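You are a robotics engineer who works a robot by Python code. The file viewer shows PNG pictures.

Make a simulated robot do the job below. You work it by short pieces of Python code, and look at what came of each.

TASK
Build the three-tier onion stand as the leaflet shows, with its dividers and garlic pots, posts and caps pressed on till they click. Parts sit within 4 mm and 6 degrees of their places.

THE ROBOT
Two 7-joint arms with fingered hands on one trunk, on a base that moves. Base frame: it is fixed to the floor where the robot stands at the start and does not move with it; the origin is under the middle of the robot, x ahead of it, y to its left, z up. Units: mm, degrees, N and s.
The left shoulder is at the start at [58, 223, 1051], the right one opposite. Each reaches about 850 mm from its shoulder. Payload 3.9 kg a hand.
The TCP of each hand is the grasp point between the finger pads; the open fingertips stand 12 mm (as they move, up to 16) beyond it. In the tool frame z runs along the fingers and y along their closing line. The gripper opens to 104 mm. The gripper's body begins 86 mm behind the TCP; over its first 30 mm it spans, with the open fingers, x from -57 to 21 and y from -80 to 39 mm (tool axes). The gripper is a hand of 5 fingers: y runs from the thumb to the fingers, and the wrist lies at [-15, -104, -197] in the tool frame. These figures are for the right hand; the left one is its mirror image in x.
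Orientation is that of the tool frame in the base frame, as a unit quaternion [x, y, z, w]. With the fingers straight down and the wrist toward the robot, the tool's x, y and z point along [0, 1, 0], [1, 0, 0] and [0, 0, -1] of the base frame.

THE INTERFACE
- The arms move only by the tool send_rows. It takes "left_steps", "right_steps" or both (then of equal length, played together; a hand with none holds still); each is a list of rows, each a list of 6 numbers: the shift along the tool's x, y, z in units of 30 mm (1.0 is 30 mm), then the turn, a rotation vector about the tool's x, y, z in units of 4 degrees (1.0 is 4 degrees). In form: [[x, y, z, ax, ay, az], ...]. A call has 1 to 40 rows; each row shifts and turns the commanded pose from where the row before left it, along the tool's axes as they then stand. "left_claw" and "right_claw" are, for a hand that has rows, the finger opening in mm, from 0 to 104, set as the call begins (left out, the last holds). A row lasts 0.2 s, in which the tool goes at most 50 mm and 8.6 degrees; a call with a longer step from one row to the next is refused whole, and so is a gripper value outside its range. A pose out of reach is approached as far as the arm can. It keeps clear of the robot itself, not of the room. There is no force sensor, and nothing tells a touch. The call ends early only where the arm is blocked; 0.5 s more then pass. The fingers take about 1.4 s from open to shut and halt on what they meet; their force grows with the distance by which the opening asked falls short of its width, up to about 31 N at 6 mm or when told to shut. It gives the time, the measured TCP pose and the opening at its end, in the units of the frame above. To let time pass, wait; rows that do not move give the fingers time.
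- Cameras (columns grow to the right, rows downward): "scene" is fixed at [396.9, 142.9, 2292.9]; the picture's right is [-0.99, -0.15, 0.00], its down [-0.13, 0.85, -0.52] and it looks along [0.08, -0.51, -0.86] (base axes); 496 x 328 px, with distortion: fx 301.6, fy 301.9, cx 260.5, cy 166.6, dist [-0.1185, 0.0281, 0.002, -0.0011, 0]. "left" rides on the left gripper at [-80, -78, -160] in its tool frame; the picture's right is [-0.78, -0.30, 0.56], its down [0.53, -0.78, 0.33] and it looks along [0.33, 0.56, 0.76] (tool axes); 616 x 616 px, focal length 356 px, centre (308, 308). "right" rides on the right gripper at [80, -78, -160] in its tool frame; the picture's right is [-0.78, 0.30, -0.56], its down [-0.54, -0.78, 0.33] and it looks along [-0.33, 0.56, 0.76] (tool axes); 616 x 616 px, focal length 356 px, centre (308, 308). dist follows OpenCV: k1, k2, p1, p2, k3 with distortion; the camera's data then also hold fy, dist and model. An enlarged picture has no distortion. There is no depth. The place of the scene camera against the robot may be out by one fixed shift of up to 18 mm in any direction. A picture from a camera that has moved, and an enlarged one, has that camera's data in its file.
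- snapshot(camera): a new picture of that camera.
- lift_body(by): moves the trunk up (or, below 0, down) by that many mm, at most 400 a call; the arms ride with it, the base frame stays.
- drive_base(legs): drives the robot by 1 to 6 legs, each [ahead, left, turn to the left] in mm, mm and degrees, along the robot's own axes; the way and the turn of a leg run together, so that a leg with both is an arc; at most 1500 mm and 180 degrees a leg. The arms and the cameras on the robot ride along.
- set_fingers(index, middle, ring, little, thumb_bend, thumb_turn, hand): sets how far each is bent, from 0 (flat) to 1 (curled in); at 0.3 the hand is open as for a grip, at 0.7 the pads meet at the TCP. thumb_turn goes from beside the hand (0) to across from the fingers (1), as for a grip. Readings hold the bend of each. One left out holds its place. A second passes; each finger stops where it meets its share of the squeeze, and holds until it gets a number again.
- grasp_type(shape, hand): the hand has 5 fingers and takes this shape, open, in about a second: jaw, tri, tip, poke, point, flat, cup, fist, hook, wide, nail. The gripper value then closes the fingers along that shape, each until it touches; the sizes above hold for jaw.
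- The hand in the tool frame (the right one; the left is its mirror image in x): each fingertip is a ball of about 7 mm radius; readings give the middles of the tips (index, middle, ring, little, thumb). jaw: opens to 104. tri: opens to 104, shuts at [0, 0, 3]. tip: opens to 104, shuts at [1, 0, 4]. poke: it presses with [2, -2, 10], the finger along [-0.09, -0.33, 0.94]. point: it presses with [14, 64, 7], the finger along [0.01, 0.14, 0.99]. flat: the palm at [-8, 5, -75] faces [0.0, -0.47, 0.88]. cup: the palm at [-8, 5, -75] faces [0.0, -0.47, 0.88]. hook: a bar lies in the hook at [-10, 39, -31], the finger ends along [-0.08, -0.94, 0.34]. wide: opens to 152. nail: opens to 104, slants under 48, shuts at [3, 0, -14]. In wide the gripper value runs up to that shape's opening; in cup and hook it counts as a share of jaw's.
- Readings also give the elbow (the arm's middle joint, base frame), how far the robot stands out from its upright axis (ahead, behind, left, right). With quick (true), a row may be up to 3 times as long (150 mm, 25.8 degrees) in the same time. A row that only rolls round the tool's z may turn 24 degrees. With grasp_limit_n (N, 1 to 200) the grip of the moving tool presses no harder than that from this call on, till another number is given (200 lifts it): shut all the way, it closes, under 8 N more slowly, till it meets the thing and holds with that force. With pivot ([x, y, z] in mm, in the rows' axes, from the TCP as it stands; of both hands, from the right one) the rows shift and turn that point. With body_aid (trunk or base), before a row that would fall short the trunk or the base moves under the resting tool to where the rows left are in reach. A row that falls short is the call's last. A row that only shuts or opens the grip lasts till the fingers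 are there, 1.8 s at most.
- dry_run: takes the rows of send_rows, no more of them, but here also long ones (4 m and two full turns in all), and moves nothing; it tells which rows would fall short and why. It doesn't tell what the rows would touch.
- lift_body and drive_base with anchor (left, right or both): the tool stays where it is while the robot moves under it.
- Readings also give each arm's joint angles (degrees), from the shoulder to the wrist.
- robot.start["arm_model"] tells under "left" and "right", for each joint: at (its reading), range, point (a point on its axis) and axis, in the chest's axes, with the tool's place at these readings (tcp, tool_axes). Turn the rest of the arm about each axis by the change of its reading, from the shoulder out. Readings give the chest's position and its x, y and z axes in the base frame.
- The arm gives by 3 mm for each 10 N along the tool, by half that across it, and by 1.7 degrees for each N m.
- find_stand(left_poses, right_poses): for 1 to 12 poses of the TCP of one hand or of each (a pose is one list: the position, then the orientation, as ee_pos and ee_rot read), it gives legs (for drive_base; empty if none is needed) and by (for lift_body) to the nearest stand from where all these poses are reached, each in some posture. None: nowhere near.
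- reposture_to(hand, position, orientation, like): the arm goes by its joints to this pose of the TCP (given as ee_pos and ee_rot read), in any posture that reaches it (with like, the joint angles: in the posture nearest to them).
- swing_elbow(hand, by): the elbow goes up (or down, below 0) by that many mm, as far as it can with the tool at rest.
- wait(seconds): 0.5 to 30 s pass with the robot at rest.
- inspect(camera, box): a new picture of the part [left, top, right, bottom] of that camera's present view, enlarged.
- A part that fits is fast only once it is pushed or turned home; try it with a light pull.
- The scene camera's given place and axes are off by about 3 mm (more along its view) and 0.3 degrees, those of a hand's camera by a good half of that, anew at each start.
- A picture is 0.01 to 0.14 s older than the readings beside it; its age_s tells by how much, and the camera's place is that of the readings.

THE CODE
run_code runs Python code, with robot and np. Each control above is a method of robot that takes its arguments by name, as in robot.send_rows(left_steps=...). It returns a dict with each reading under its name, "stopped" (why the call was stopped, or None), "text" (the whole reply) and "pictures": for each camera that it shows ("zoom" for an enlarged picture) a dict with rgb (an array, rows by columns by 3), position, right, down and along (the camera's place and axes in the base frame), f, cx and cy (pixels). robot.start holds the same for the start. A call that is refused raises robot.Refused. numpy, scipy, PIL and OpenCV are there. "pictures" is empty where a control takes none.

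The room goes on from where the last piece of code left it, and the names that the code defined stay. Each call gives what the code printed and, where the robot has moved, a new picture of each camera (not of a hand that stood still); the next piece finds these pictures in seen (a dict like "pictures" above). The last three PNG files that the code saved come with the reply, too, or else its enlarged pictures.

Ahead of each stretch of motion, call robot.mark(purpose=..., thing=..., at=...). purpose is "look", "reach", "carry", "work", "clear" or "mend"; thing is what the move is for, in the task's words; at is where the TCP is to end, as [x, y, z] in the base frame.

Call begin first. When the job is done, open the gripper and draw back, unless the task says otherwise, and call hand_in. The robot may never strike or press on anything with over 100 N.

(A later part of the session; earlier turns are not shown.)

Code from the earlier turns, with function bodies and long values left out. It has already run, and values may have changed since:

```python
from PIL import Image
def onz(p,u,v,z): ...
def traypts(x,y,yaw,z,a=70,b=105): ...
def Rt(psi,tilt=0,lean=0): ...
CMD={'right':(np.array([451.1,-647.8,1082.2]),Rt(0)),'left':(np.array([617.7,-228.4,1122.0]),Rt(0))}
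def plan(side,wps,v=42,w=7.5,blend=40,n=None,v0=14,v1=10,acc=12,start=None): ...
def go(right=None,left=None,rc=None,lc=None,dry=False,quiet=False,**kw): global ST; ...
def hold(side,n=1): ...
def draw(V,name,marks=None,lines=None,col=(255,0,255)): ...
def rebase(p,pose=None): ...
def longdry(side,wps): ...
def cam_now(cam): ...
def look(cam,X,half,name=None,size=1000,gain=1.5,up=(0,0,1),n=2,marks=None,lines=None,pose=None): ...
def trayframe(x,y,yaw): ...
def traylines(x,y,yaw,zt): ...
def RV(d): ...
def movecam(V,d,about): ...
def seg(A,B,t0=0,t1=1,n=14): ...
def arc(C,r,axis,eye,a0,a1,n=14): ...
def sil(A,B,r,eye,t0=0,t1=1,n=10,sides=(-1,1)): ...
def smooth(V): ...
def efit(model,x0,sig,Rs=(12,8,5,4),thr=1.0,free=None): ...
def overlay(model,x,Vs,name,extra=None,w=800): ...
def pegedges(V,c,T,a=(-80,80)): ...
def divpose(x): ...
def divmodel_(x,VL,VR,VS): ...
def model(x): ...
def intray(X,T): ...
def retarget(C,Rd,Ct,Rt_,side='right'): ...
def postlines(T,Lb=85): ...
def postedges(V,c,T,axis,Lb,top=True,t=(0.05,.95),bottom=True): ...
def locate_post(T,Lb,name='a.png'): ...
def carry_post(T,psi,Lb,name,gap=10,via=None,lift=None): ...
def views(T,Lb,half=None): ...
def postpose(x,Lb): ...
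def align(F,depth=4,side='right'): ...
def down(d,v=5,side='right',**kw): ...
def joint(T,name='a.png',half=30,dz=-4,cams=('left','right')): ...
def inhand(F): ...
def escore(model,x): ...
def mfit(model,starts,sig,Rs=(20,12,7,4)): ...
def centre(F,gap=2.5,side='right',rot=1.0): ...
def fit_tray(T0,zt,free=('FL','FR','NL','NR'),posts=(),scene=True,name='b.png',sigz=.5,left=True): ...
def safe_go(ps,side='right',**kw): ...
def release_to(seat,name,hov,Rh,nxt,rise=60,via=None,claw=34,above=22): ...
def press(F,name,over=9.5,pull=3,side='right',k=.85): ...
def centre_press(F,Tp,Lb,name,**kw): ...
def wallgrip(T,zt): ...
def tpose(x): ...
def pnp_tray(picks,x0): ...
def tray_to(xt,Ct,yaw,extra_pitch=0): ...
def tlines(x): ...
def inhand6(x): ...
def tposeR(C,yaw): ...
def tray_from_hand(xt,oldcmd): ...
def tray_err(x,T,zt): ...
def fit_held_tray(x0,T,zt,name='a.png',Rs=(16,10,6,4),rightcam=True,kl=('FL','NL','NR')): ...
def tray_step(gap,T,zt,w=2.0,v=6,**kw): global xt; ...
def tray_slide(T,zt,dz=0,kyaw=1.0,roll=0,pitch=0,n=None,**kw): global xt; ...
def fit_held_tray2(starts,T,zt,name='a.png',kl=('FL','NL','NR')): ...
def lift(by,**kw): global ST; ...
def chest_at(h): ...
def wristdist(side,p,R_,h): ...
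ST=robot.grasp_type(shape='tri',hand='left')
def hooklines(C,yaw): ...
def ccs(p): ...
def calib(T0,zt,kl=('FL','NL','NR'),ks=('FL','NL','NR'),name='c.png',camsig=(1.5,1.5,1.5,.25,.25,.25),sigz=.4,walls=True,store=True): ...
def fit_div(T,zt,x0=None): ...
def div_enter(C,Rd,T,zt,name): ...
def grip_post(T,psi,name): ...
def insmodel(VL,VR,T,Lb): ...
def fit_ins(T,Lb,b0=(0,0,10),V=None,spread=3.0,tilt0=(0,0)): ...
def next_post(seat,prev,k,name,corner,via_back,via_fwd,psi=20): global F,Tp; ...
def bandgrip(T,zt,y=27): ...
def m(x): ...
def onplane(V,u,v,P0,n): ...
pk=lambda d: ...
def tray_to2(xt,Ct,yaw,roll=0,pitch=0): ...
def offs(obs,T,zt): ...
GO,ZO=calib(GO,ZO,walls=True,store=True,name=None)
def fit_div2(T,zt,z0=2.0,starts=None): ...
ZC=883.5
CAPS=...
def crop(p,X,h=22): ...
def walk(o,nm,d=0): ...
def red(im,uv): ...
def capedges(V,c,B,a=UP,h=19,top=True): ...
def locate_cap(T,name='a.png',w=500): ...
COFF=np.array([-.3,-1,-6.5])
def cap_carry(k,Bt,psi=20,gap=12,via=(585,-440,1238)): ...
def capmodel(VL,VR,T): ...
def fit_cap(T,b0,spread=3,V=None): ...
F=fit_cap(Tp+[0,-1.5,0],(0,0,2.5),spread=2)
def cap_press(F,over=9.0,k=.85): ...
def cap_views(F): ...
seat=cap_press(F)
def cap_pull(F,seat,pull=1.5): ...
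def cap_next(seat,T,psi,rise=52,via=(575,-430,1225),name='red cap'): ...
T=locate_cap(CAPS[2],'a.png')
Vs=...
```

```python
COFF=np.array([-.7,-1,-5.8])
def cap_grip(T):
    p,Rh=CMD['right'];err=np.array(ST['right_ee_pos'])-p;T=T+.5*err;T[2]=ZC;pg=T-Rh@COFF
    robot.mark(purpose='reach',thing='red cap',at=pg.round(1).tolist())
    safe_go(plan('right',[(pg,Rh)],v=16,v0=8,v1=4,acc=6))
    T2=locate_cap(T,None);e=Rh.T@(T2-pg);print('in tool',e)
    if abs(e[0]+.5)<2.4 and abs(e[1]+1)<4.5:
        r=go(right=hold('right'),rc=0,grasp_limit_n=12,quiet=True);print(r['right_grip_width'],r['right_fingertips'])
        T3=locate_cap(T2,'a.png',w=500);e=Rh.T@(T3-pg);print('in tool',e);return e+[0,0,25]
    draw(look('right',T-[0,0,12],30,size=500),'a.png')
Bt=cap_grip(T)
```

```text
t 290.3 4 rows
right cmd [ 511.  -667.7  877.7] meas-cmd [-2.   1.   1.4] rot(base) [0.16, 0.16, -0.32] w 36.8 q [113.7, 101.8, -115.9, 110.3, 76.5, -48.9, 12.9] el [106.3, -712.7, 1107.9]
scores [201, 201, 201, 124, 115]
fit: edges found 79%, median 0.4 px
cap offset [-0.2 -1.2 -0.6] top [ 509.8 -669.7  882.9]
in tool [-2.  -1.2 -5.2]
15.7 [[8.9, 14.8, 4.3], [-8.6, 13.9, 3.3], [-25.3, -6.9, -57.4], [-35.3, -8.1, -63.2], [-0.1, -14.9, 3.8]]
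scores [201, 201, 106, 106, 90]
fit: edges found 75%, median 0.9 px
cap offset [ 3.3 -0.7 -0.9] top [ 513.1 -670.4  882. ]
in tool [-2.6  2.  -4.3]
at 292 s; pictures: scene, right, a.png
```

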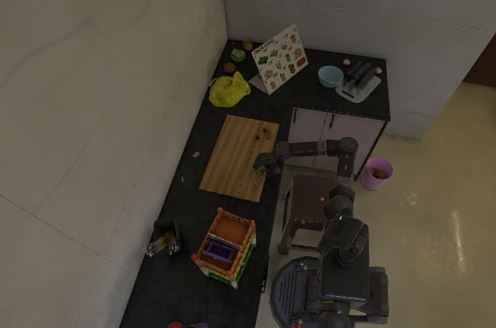

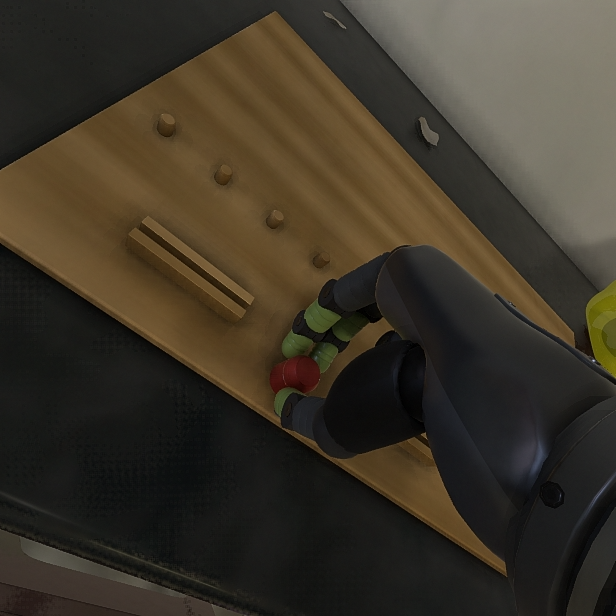

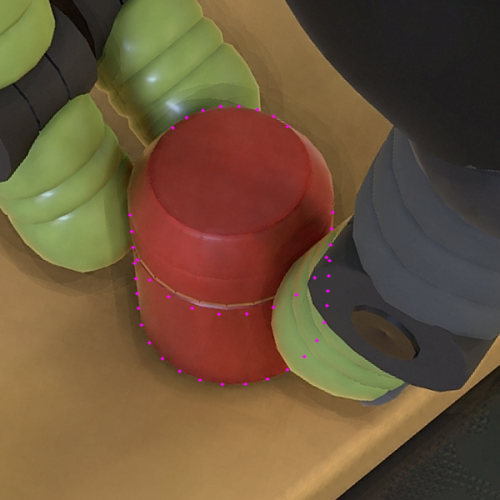

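```python
Tp=cap_carry('FR',np.array([-1,1,19.5]),via=(590,-450,1236),gap=11);F=fit_cap(Tp,(0,0,11))
```

```text
t 296.9 19 rows
right cmd [ 625.9 -300.  1208. ] meas-cmd [-1.6  0.3 -1.9] rot(base) [0.13, 0.19, -0.21] w 16.3 q [131.4, 38.5, -92.0, 90.4, 99.0, -79.9, 35.2] el [363.6, -575.8, 1291.2]
[[9.0, 14.2, 2.5], [-8.8, 14.4, 2.7], [-26.0, -4.3, -65.6], [-37.4, -4.2, -70.8], [-0.5, -13.3, 2.0]]
scores [743, 735, 735, 733, 673, 661, 637, 600, 529]
fit: edges found 93%, median 1.1 px
peg [ 0.26 -2.77  0.22] cam [-1.54 -1.02 -0.08] bottom-peg [ 0.87  0.71 10.64] tilt [-1.97  3.13] in hand [-1.25  2.8  -6.39] [-2.9   3.16 19.56]
at 297 s; pictures: scene, right, a.png
```

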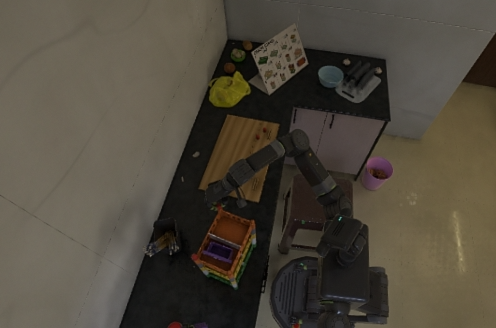

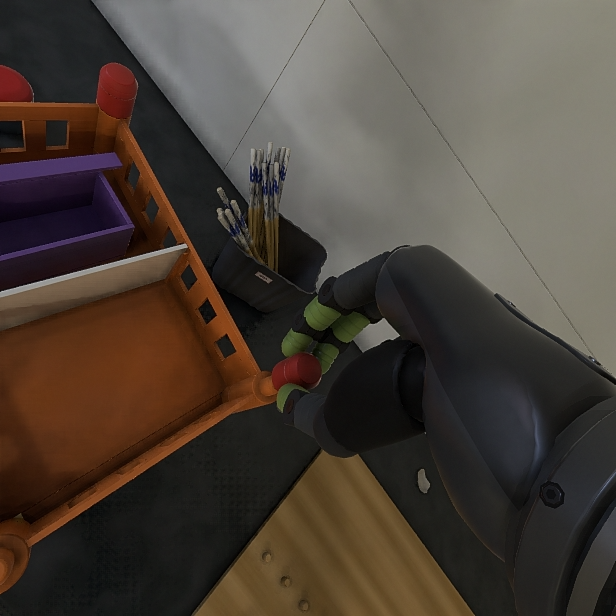

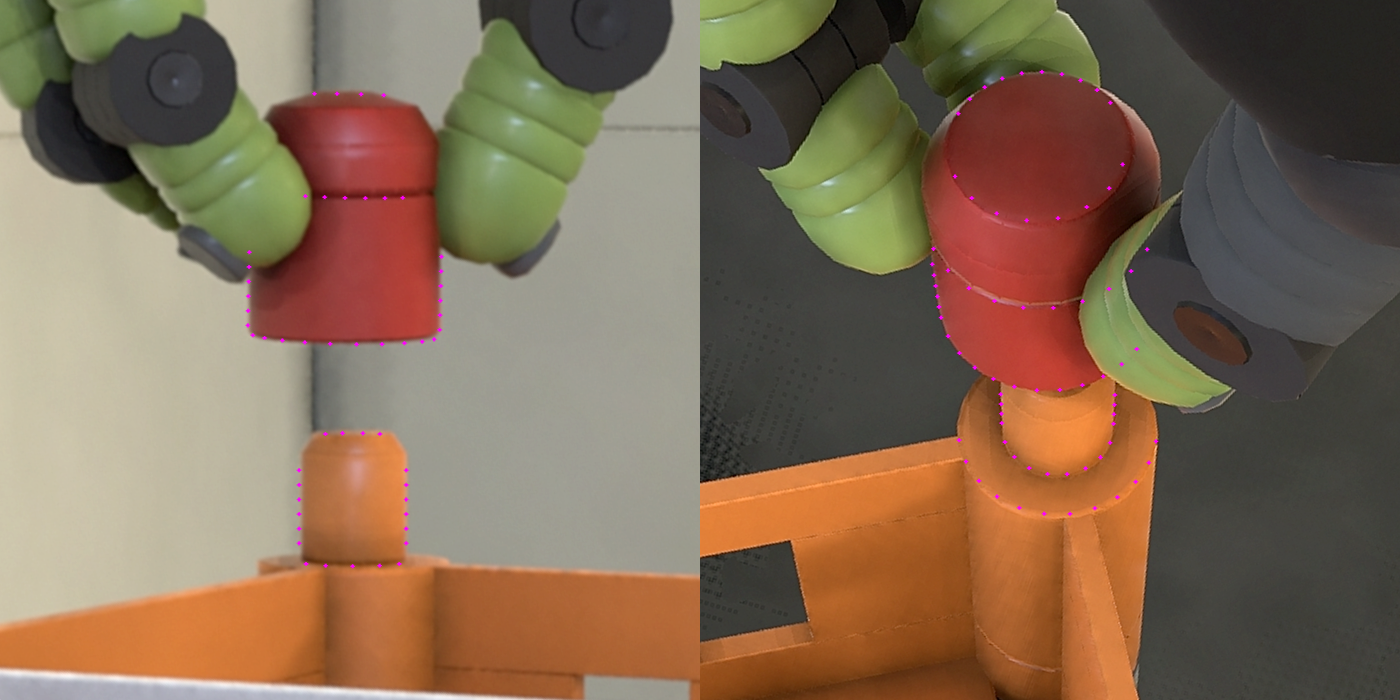

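```python
def cap_seat(F,Tp,pull=4.0):
    centre(F,gap=2.5)
    F=fit_cap(Tp+[0,-1.5,0],(0,0,2.5),spread=2);d=F['B']-F['T']
    if np.hypot(*d[:2])<2.0 and np.hypot(*F['x'][3:5])<3:
        seat=cap_press(F);V1_=cap_views(F);V2_=cap_pull(F,seat,pull)
        Image.fromarray(np.concatenate([np.concatenate([draw(V,None) for V in Vs],1) for Vs in(V1_,V2_)],0)).save('b.png');return F,seat
    print('not pressed');return F,None
F,seat=cap_seat(F,Tp)
```

```text
t 297.7 2 rows
right cmd [ 625.7 -301.8 1200.1] meas-cmd [-1.1  0.6 -0.3] rot(base) [-0.1, 0.38, -0.2] w 16.3 q [129.8, 39.9, -91.3, 90.4, 100.7, -79.0, 35.4] el [365.9, -583.6, 1282.4]
scores [692, 692, 690, 690, 689, 689, 686, 684, 680]
fit: edges found 85%, median 1.2 px
peg [-0.01 -0.71  0.49] cam [-1.22 -1.46 -0.34] bottom-peg [-0.12 -0.85  3.36] tilt [-0.39  0.88] in hand [-0.35  2.14 -7.71] [-2.43  2.52 18.21]
t 299.6 8 rows
right cmd [ 625.8 -301.1 1173.7] meas-cmd [-1.7 -0.6  6.5] rot(base) [0.14, -0.48, -0.22] w 15.6 q [127.9, 41.5, -91.5, 93.8, 98.4, -76.6, 37.1] el [368.3, -588.2, 1273.4]
[[8.8, 12.9, 3.5], [-9.3, 13.0, 2.8], [-26.0, -4.3, -65.6], [-37.4, -4.2, -70.8], [-0.5, -13.3, 2.0]]
t 300.7 3 rows
right cmd [ 625.8 -301.1 1186.7] meas-cmd [-0.3 -0.1 -1.6] rot(base) [-0.32, 0.26, -0.2] w 14.9 q [128.2, 40.8, -91.1, 92.6, 99.2, -78.0, 36.5] el [366.6, -584.9, 1275.5]
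at 301 s; pictures: scene, right, a.png, b.png
```

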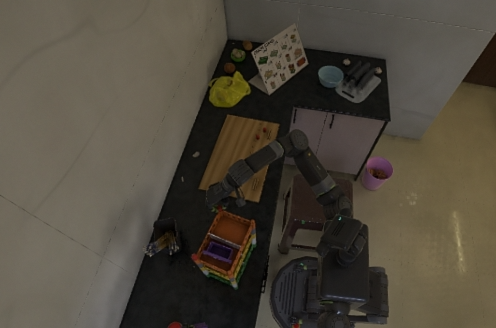

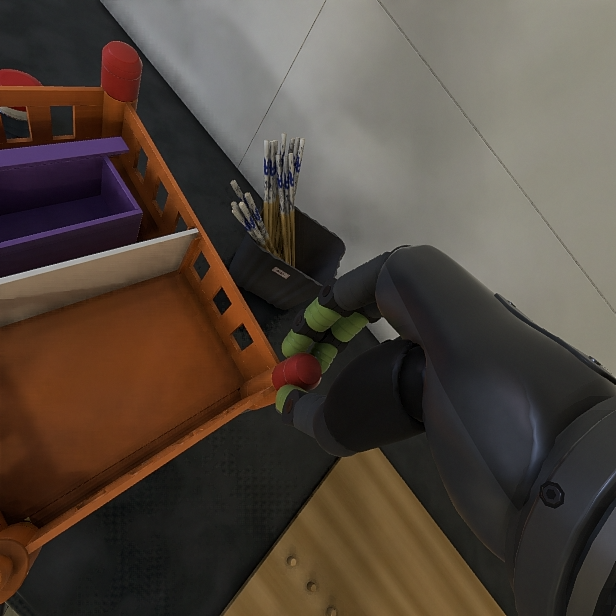

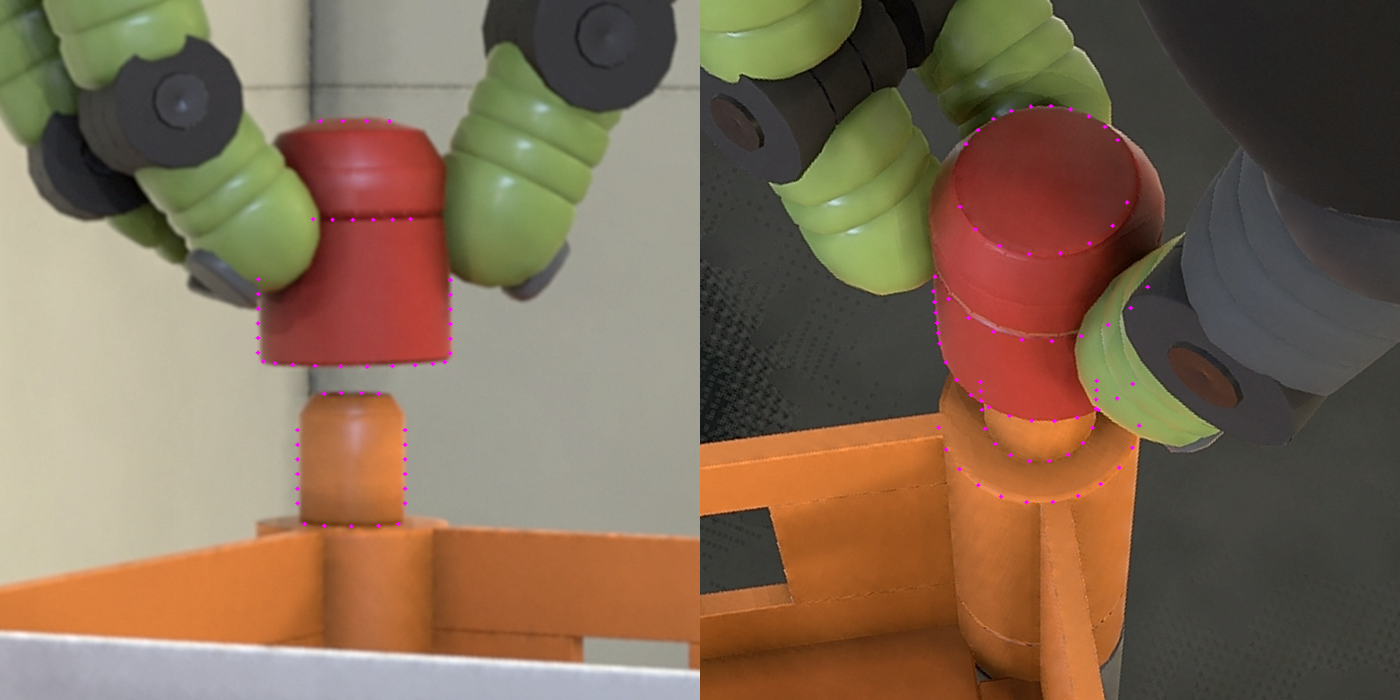

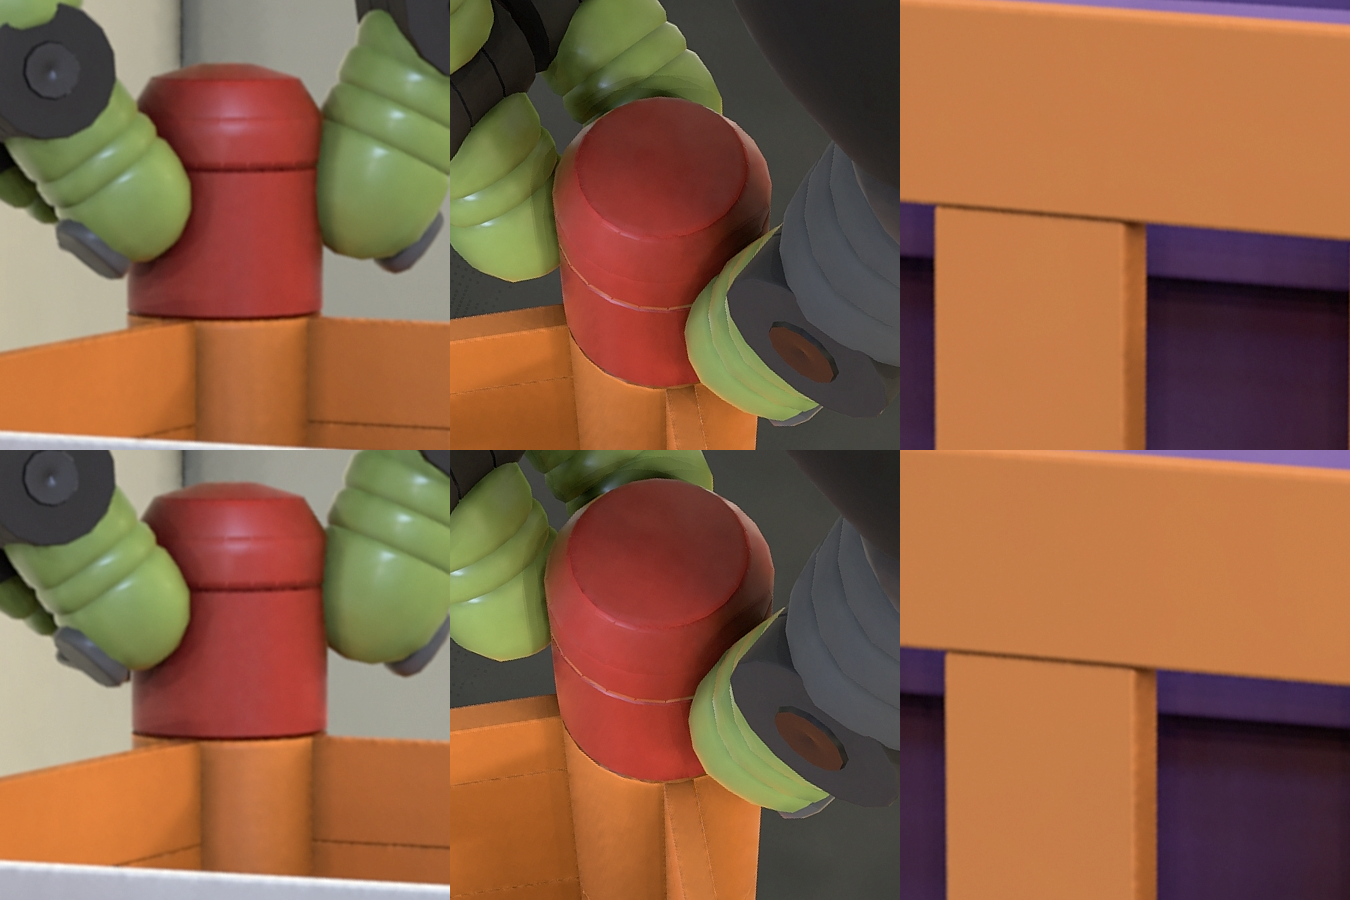

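```python
V=look('scene',[560,-920,875],70,size=900,up=(1,0,0),n=3)
draw(V,'a.png',marks=[CAPS[3],CAPS[4]])
Vw=look('right',[560,-900,875],90,'b.png',size=700) if (np.array([560,-900,875])-ccs(rebase(cam_now('right')))['position'])@ccs(rebase(cam_now('right')))['along']>200 else None
for k,psi in((3,-35),(3,-20),(3,0),(4,-30),(4,-10)):
    Rh=Rt(psi);w=CAPS[k]-Rh@COFF+Rh@[-15,-104,-197];print(k,psi,w)
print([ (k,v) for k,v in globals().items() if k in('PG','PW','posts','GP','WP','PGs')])
```

```text
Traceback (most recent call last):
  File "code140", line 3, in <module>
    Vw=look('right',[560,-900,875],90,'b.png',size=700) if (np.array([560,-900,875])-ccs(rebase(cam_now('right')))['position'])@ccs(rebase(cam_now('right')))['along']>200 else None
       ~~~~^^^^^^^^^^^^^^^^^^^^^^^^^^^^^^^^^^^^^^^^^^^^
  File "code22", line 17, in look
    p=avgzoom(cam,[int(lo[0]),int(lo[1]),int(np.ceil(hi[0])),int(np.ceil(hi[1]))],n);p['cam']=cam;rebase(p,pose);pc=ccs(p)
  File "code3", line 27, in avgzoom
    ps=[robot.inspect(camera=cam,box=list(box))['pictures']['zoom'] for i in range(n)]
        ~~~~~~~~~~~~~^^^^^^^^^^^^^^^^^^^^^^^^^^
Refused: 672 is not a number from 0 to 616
at 301 s; pictures: a.png
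```

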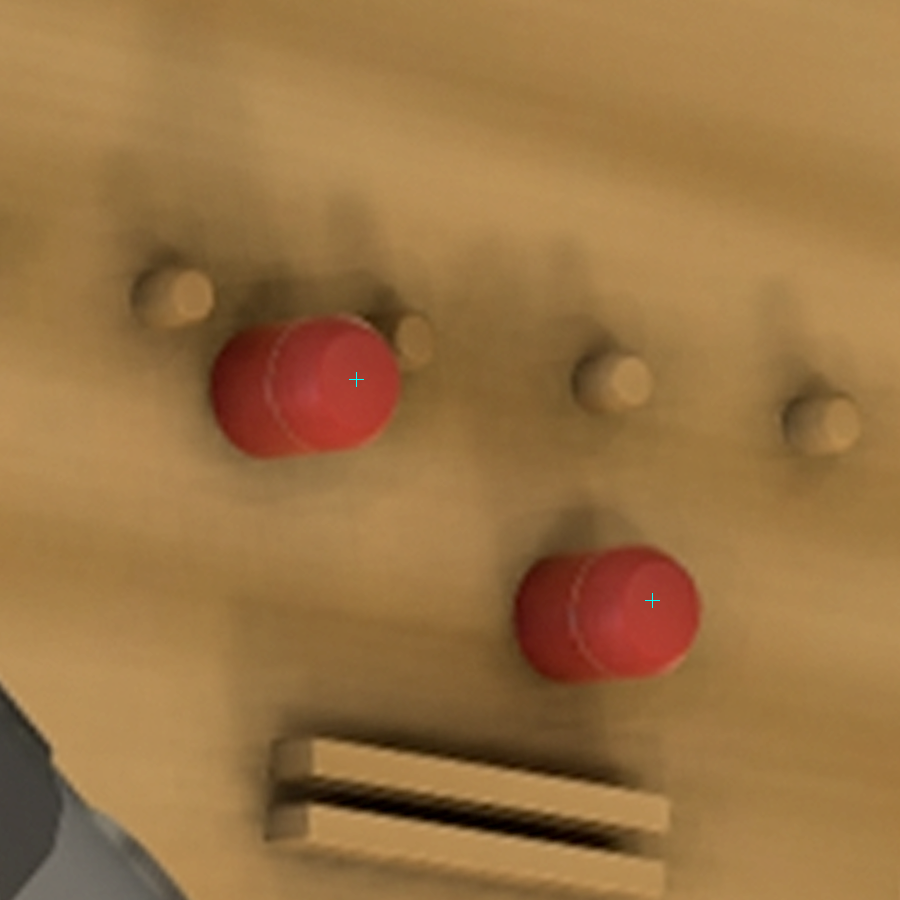

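```python
print([onz(V,*uv,867.5).round(1).tolist() for uv in((194,295),(415,338),(630,381),(843,424))],'rack',onz(V,315,740,867.5),onz(V,668,800,867.5))
print(onz(V,358,380,ZC),onz(V,660,610,ZC))
for k,psi in((3,-5),(4,-5),(4,-30)):
    Rh=Rt(psi);pg=CAPS[k]-Rh@COFF
    longdry('right',[((575,-430,1225),Rt(5)),(pg+[0,0,80],Rh),(pg,Rh)])
```

```text
[[582.0, -876.2, 867.5], [578.1, -918.8, 867.5], [573.9, -961.4, 867.5], [569.6, -1004.9, 867.5]] rack [ 514.4 -899.5  867.5] [ 507.7 -968.9  867.5]
[ 568.8 -895.8  883.5] [ 536.2 -954.8  883.5]
every row is in reach
right fingertips at the last pose, as now bent (base frame): [[583.0, -887.0, 874.0], [580.0, -905.0, 875.0], [562.0, -919.0, 944.0], [560.0, -931.0, 949.0], [554.0, -893.0, 875.0]]
right hand would fall short: row 2, 3 (row 2: the arm is stretched; short by 11.0 mm and 0.0 degrees; the last pose is in reach with the trunk moved by -50.0 mm; with body_aid the robot looks for a place from which the rows are in reach)
right fingertips at the last pose, as now bent (base frame): [[551.0, -945.0, 874.0], [549.0, -962.0, 875.0], [531.0, -977.0, 944.0], [528.0, -989.0, 949.0], [523.0, -951.0, 875.0]]
every row is in reach
right fingertips at the last pose, as now bent (base frame): [[553.0, -952.0, 874.0], [544.0, -967.0, 875.0], [521.0, -972.0, 944.0], [514.0, -982.0, 949.0], [525.0, -946.0, 875.0]]
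at 301 s; pictures: scene
```

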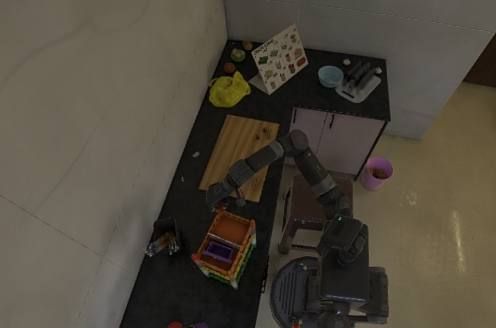

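```python
CAPS[3]=np.array([568.8,-895.7,ZC]);CAPS[4]=np.array([536.6,-954.4,ZC])
cap_next(seat,CAPS[3],-8,via=(605,-450,1215))
T=locate_cap(CAPS[3],'c.png');CAPS[4]=locate_cap(CAPS[4],'b.png')
Bt=cap_grip(T)
```

```text
t 308.6 22 rows
right cmd [ 569.9 -895.1  913.7] meas-cmd [-1.4  0.6  0.3] rot(base) [-0.08, 0.09, 0.13] w 36.2 q [102.2, 79.8, -106.6, 46.0, 116.7, -52.4, -34.1] el [223.0, -705.5, 1137.3]
scores [238, 238, 238, 127, 124]
fit: edges found 88%, median 0.9 px
cap offset [1.7 0.7 0.4] top [ 570.5 -895.   883.9]
scores [127, 127, 127, 127, 96]
fit: edges found 45%, median 0.0 px
cap offset [ 1.5  0.2 -0.1] top [ 538.1 -954.2  883.4]
t 309.8 4 rows
right cmd [ 570.9 -894.1  877.7] meas-cmd [-2.7  0.9 -0.9] rot(base) [-0.08, 0.09, 0.13] w 36.2 q [95.2, 78.9, -106.3, 45.2, 122.6, -47.5, -37.2] el [230.5, -705.8, 1128.2]
scores [220, 220, 220, 220, 220]
fit: edges found 88%, median 1.1 px
cap offset [ 0.8 -1.3 -0.4] top [ 570.5 -896.   883.1]
in tool [-1.9 -0.1 -5.4]
14.2 [[8.6, 13.1, 4.0], [-7.7, 12.8, 3.9], [-24.7, -6.8, -56.6], [-35.3, -7.6, -63.3], [1.2, -15.0, 2.8]]
scores [196, 196, 196, 174, 140]
fit: edges found 70%, median 0.7 px
cap offset [ 0.7 -0.5 -0.7] top [ 571.3 -896.5  882.4]
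in tool [-2.3  0.7 -4.7]
at 311 s; pictures: scene, right, c.png, b.png, a.png
```

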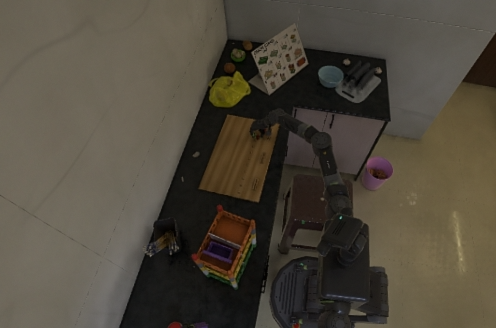

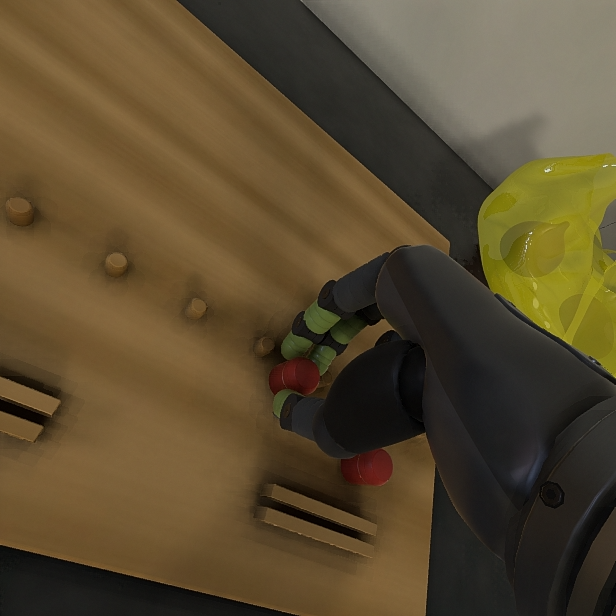

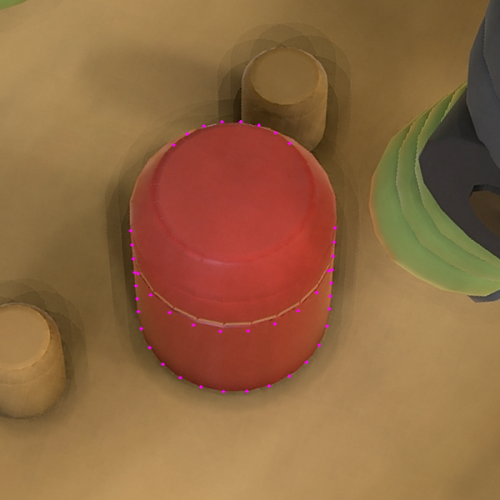

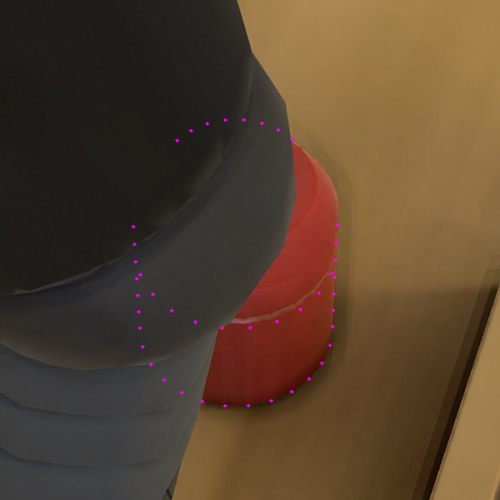

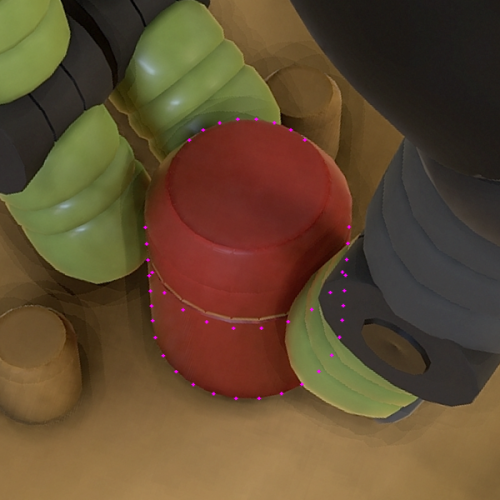

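```python
Tp=cap_carry('NR',np.array([-1.8,1,19.5]),via=(510,-440,1236),gap=11);F=fit_cap(Tp,(0,0,11))
```

```text
t 317.1 23 rows
right cmd [ 489.7 -265.7 1208. ] meas-cmd [-0.5 -0.6  1.3] rot(base) [0.01, 0.41, -0.05] w 12.4 q [138.0, 42.6, -84.5, 114.0, 104.2, -86.4, 56.5] el [334.7, -595.3, 1310.5]
[[8.6, 13.1, 4.0], [-8.8, 11.0, 3.7], [-25.5, -3.4, -66.9], [-37.4, -5.0, -69.9], [0.4, -14.1, 3.0]]
scores [761, 760, 759, 759, 713, 697, 680, 639, 608]
fit: edges found 90%, median 0.8 px
peg [-0.11 -2.53 -0.17] cam [-2.06  0.02  0.51] bottom-peg [-1.98  1.87 12.93] tilt [-1.35  4.27] in hand [-0.4   0.84 -7.67] [-2.43  0.75 18.25]
at 317 s; pictures: scene, right, a.png
```

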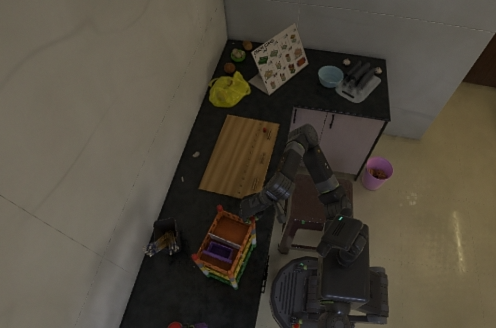

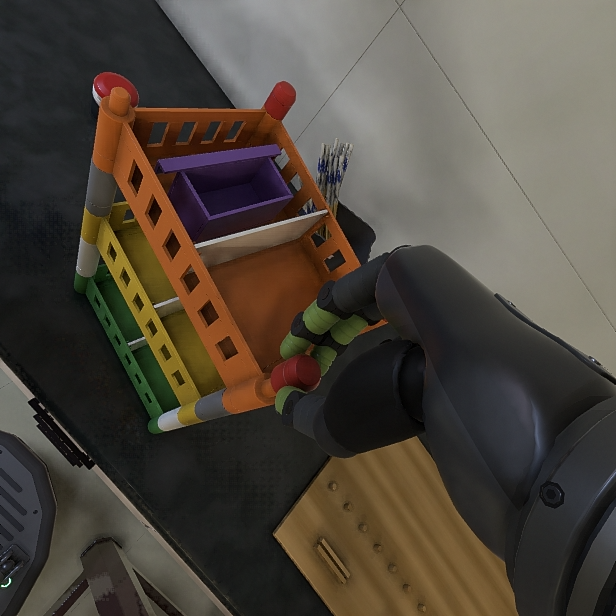

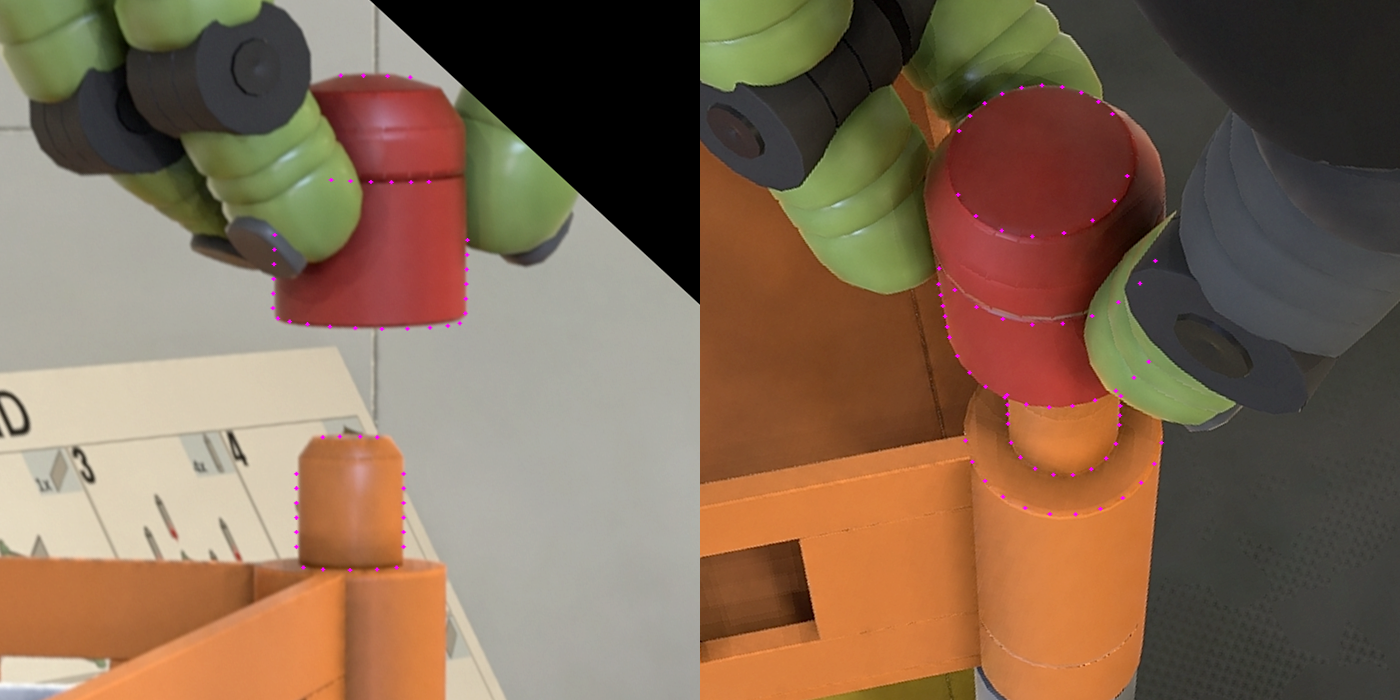

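```python
F,seat=cap_seat(F,Tp)
```

```text
t 318.1 3 rows
right cmd [ 492.1 -268.9 1197.7] meas-cmd [-1.6 -1.1 -0.1] rot(base) [-0.14, -0.04, 0.04] w 12.1 q [135.4, 46.2, -84.1, 116.3, 103.8, -82.9, 57.3] el [330.2, -610.4, 1292.9]
scores [746, 746, 745, 745, 743, 742, 738, 737, 710]
fit: edges found 86%, median 1.0 px
peg [-0.06 -0.48 -0.1 ] cam [-0.95 -1.22 -2.33] bottom-peg [ 0.01 -1.51  1.46] tilt [-1.43  0.32] in hand [ 0.68 -0.61 -9.5 ] [-1.7  -0.14 16.39]
t 320.0 8 rows
right cmd [ 492.1 -267.6 1173.2] meas-cmd [-1.6 -0.5  7.3] rot(base) [0.2, -0.55, -0.3] w 14.4 q [133.6, 47.0, -84.5, 119.3, 101.3, -81.2, 59.3] el [330.8, -616.0, 1286.8]
[[9.1, 11.7, 2.8], [-8.7, 12.4, 3.4], [-25.5, -3.4, -66.9], [-37.4, -5.0, -69.9], [0.2, -14.9, 2.6]]
t 321.1 3 rows
right cmd [ 492.1 -267.6 1186.2] meas-cmd [-0.7  1.4 -1. ] rot(base) [0.05, -0.17, -0.03] w 13.1 q [134.0, 46.4, -84.1, 118.2, 102.2, -82.1, 58.7] el [332.7, -608.4, 1286.0]
at 321 s; pictures: scene, right, a.png, b.png
```

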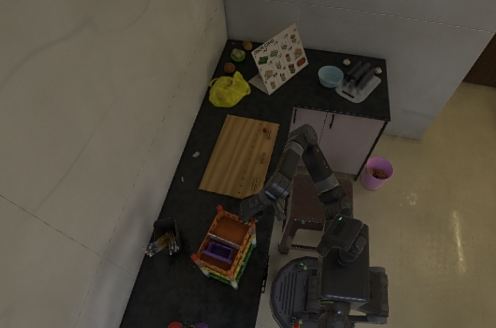

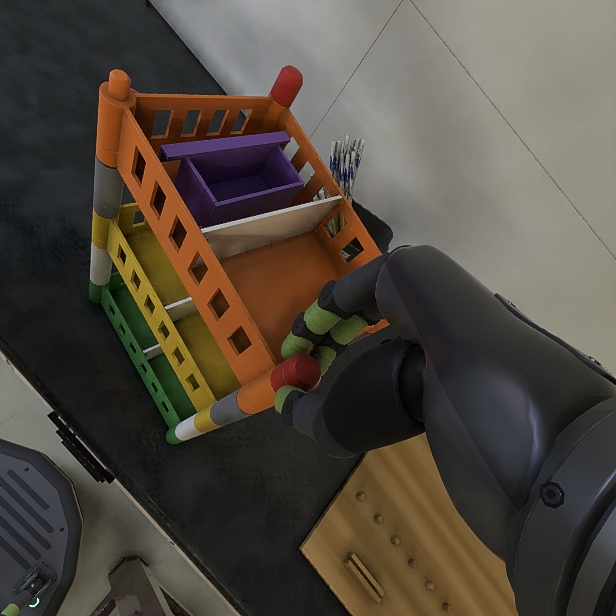

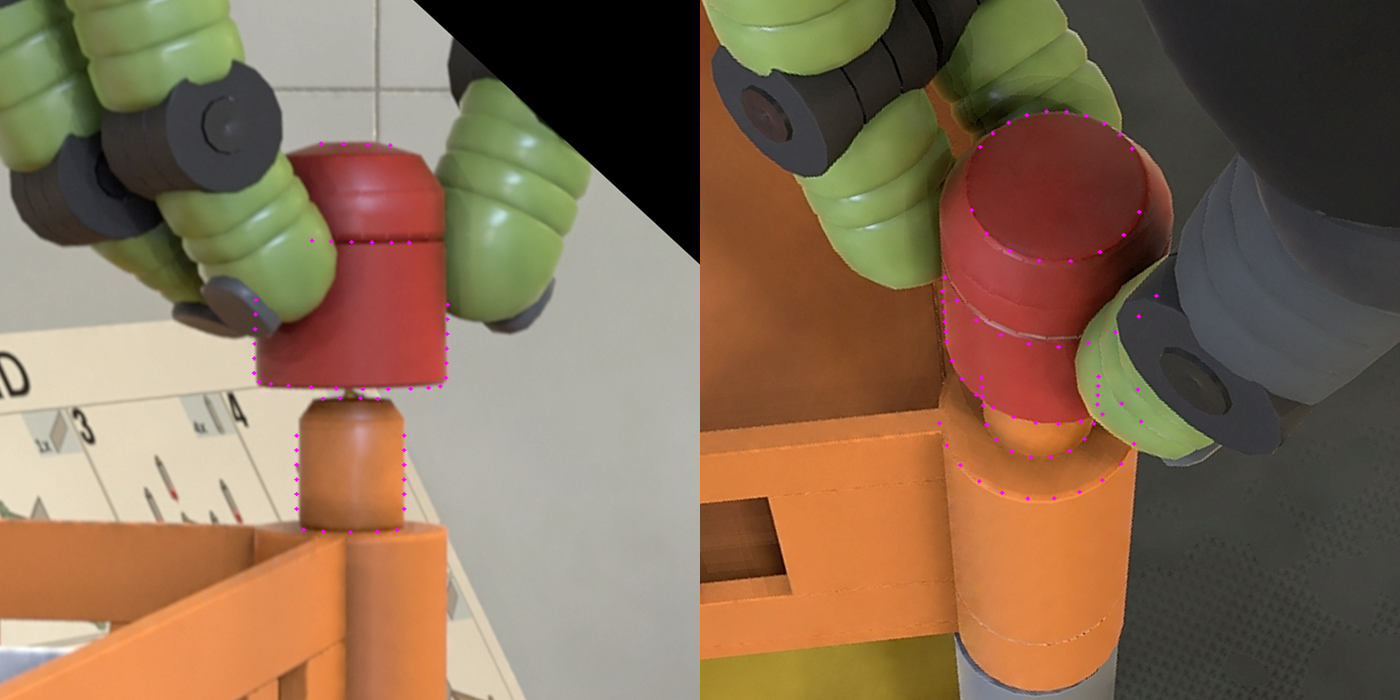

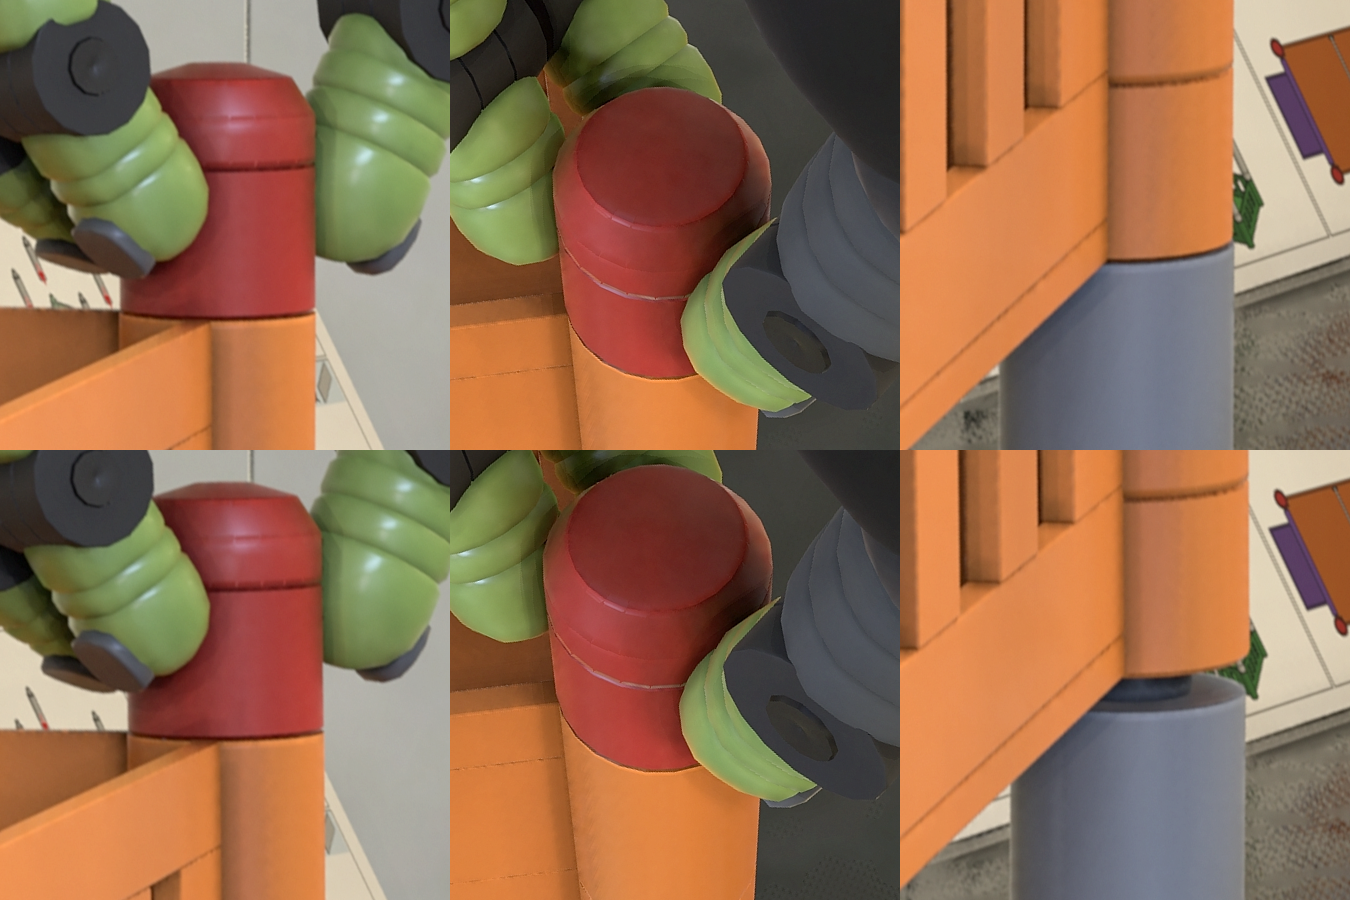

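```python
CAPS[4]=np.array([536.8,-953.8,ZC]);COFF=np.array([-.2,-1.5,-4.8])
R_=CMD['right'][1]
go(right=[(seat+[0,0,.5],R_)],quiet=True);p=CMD['right'][0]
robot.mark(purpose='clear',thing='red cap',at=(p+[0,0,50]).round(1).tolist())
go(right=hold('right'),rc=32,quiet=True)
Rh=Rt(-30);pg=CAPS[4]-Rh@COFF;hov=pg+[0,0,36]
robot.mark(purpose='reach',thing='red cap',at=pg.round(1).tolist())
safe_go(plan('right',[(p+[0,0,50],R_),(np.array([505,-420,1210.]),Rt(5)),(hov+[0,0,42],Rh),(hov,Rh)],blend=[28,80,40],v0=10,v1=5,acc=9))
T=locate_cap(CAPS[4],'c.png')
Bt=cap_grip(T)
```

```text
t 329.2 24 rows
right cmd [ 538.2 -954.4  914.7] meas-cmd [-1.9  1.2 -0.6] rot(base) [0.03, 0.41, -0.1] w 32.1 q [102.5, 81.4, -107.4, 43.3, 104.2, -48.4, -11.6] el [213.8, -708.9, 1135.3]
scores [223, 223, 223, 145, 143]
fit: edges found 93%, median 0.9 px
cap offset [ 1.2 -1.   0.1] top [ 538.  -954.8  883.6]
t 331.0 4 rows
right cmd [ 538.5 -954.8  878.7] meas-cmd [-1.6  0.1 -0.1] rot(base) [0.03, 0.41, -0.1] w 32.1 q [97.7, 80.8, -108.2, 42.3, 109.5, -44.2, -13.5] el [221.6, -706.3, 1127.0]
scores [201, 201, 200, 200, 126]
fit: edges found 88%, median 1.1 px
cap offset [ 0.9 -1.1 -0.9] top [ 538.  -955.3  882.6]
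in tool [-0.7 -0.2 -3.9]
15.0 [[9.1, 12.9, 4.7], [-8.5, 10.6, 2.9], [-24.5, -7.1, -56.4], [-36.4, -8.0, -62.9], [1.1, -15.0, 1.2]]
scores [202, 202, 202, 201, 104]
fit: edges found 79%, median 0.9 px
cap offset [ 0.7 -0.1  0.2] top [ 538.7 -955.4  882.9]
in tool [-0.4  0.5 -4.2]
at 332 s; pictures: scene, right, c.png, a.png
```

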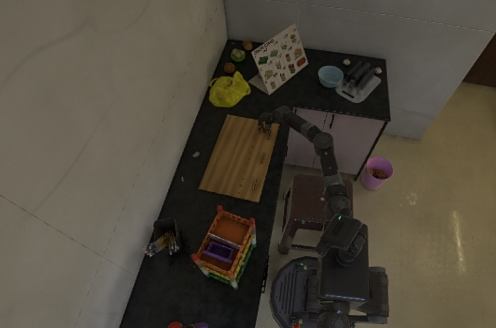

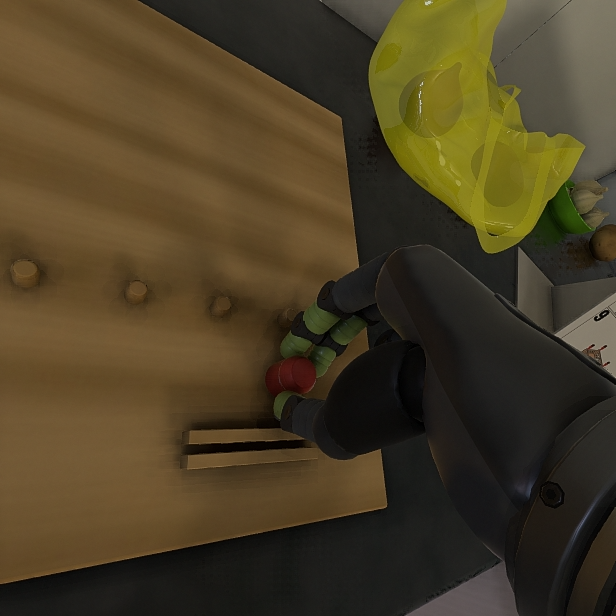

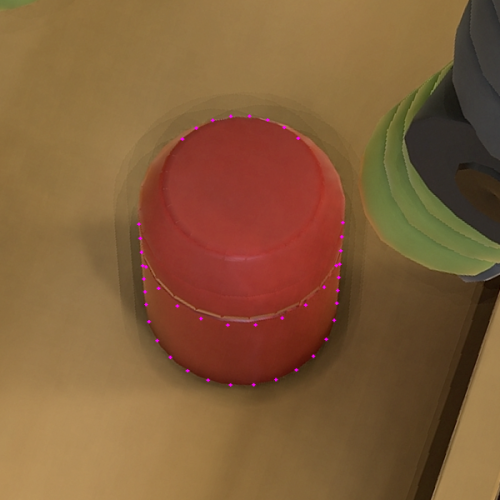

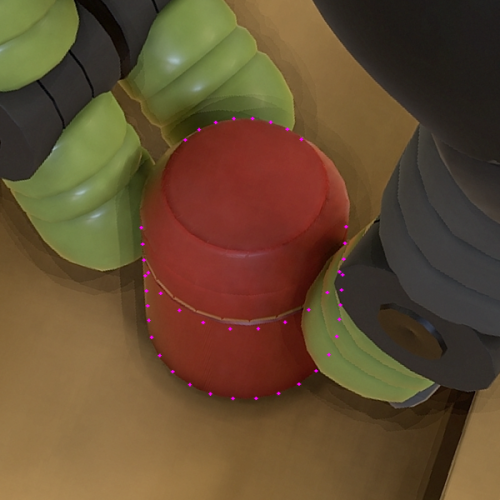

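```python
Tp=cap_carry('NL',np.array([-1.2,0,20.]),via=(555,-450,1245),gap=12);F=fit_cap(Tp,(0,0,12))
```

```text
t 339.3 29 rows
right cmd [ 541.1  -62.  1209.5] meas-cmd [ 0.2 -1.4  1. ] rot(base) [0.2, 0.28, 0.04] w 12.6 q [131.7, 6.5, -81.7, 85.0, 93.6, -86.7, 62.7] el [410.5, -408.3, 1329.0]
[[9.1, 12.9, 4.7], [-8.9, 10.3, 3.3], [-24.9, -4.8, -65.0], [-37.4, -6.0, -70.2], [-0.6, -14.2, 1.6]]
scores [767, 764, 763, 762, 759, 701, 606, 601, 548]
fit: edges found 96%, median 0.9 px
peg [-0.08 -0.78  0.44] cam [-1.15  0.14  0.39] bottom-peg [-0.77  3.09 13.67] tilt [0.24 1.33] in hand [ 1.27  1.34 -7.72] [ 0.74  1.03 18.28]
at 339 s; pictures: scene, right, a.png
```

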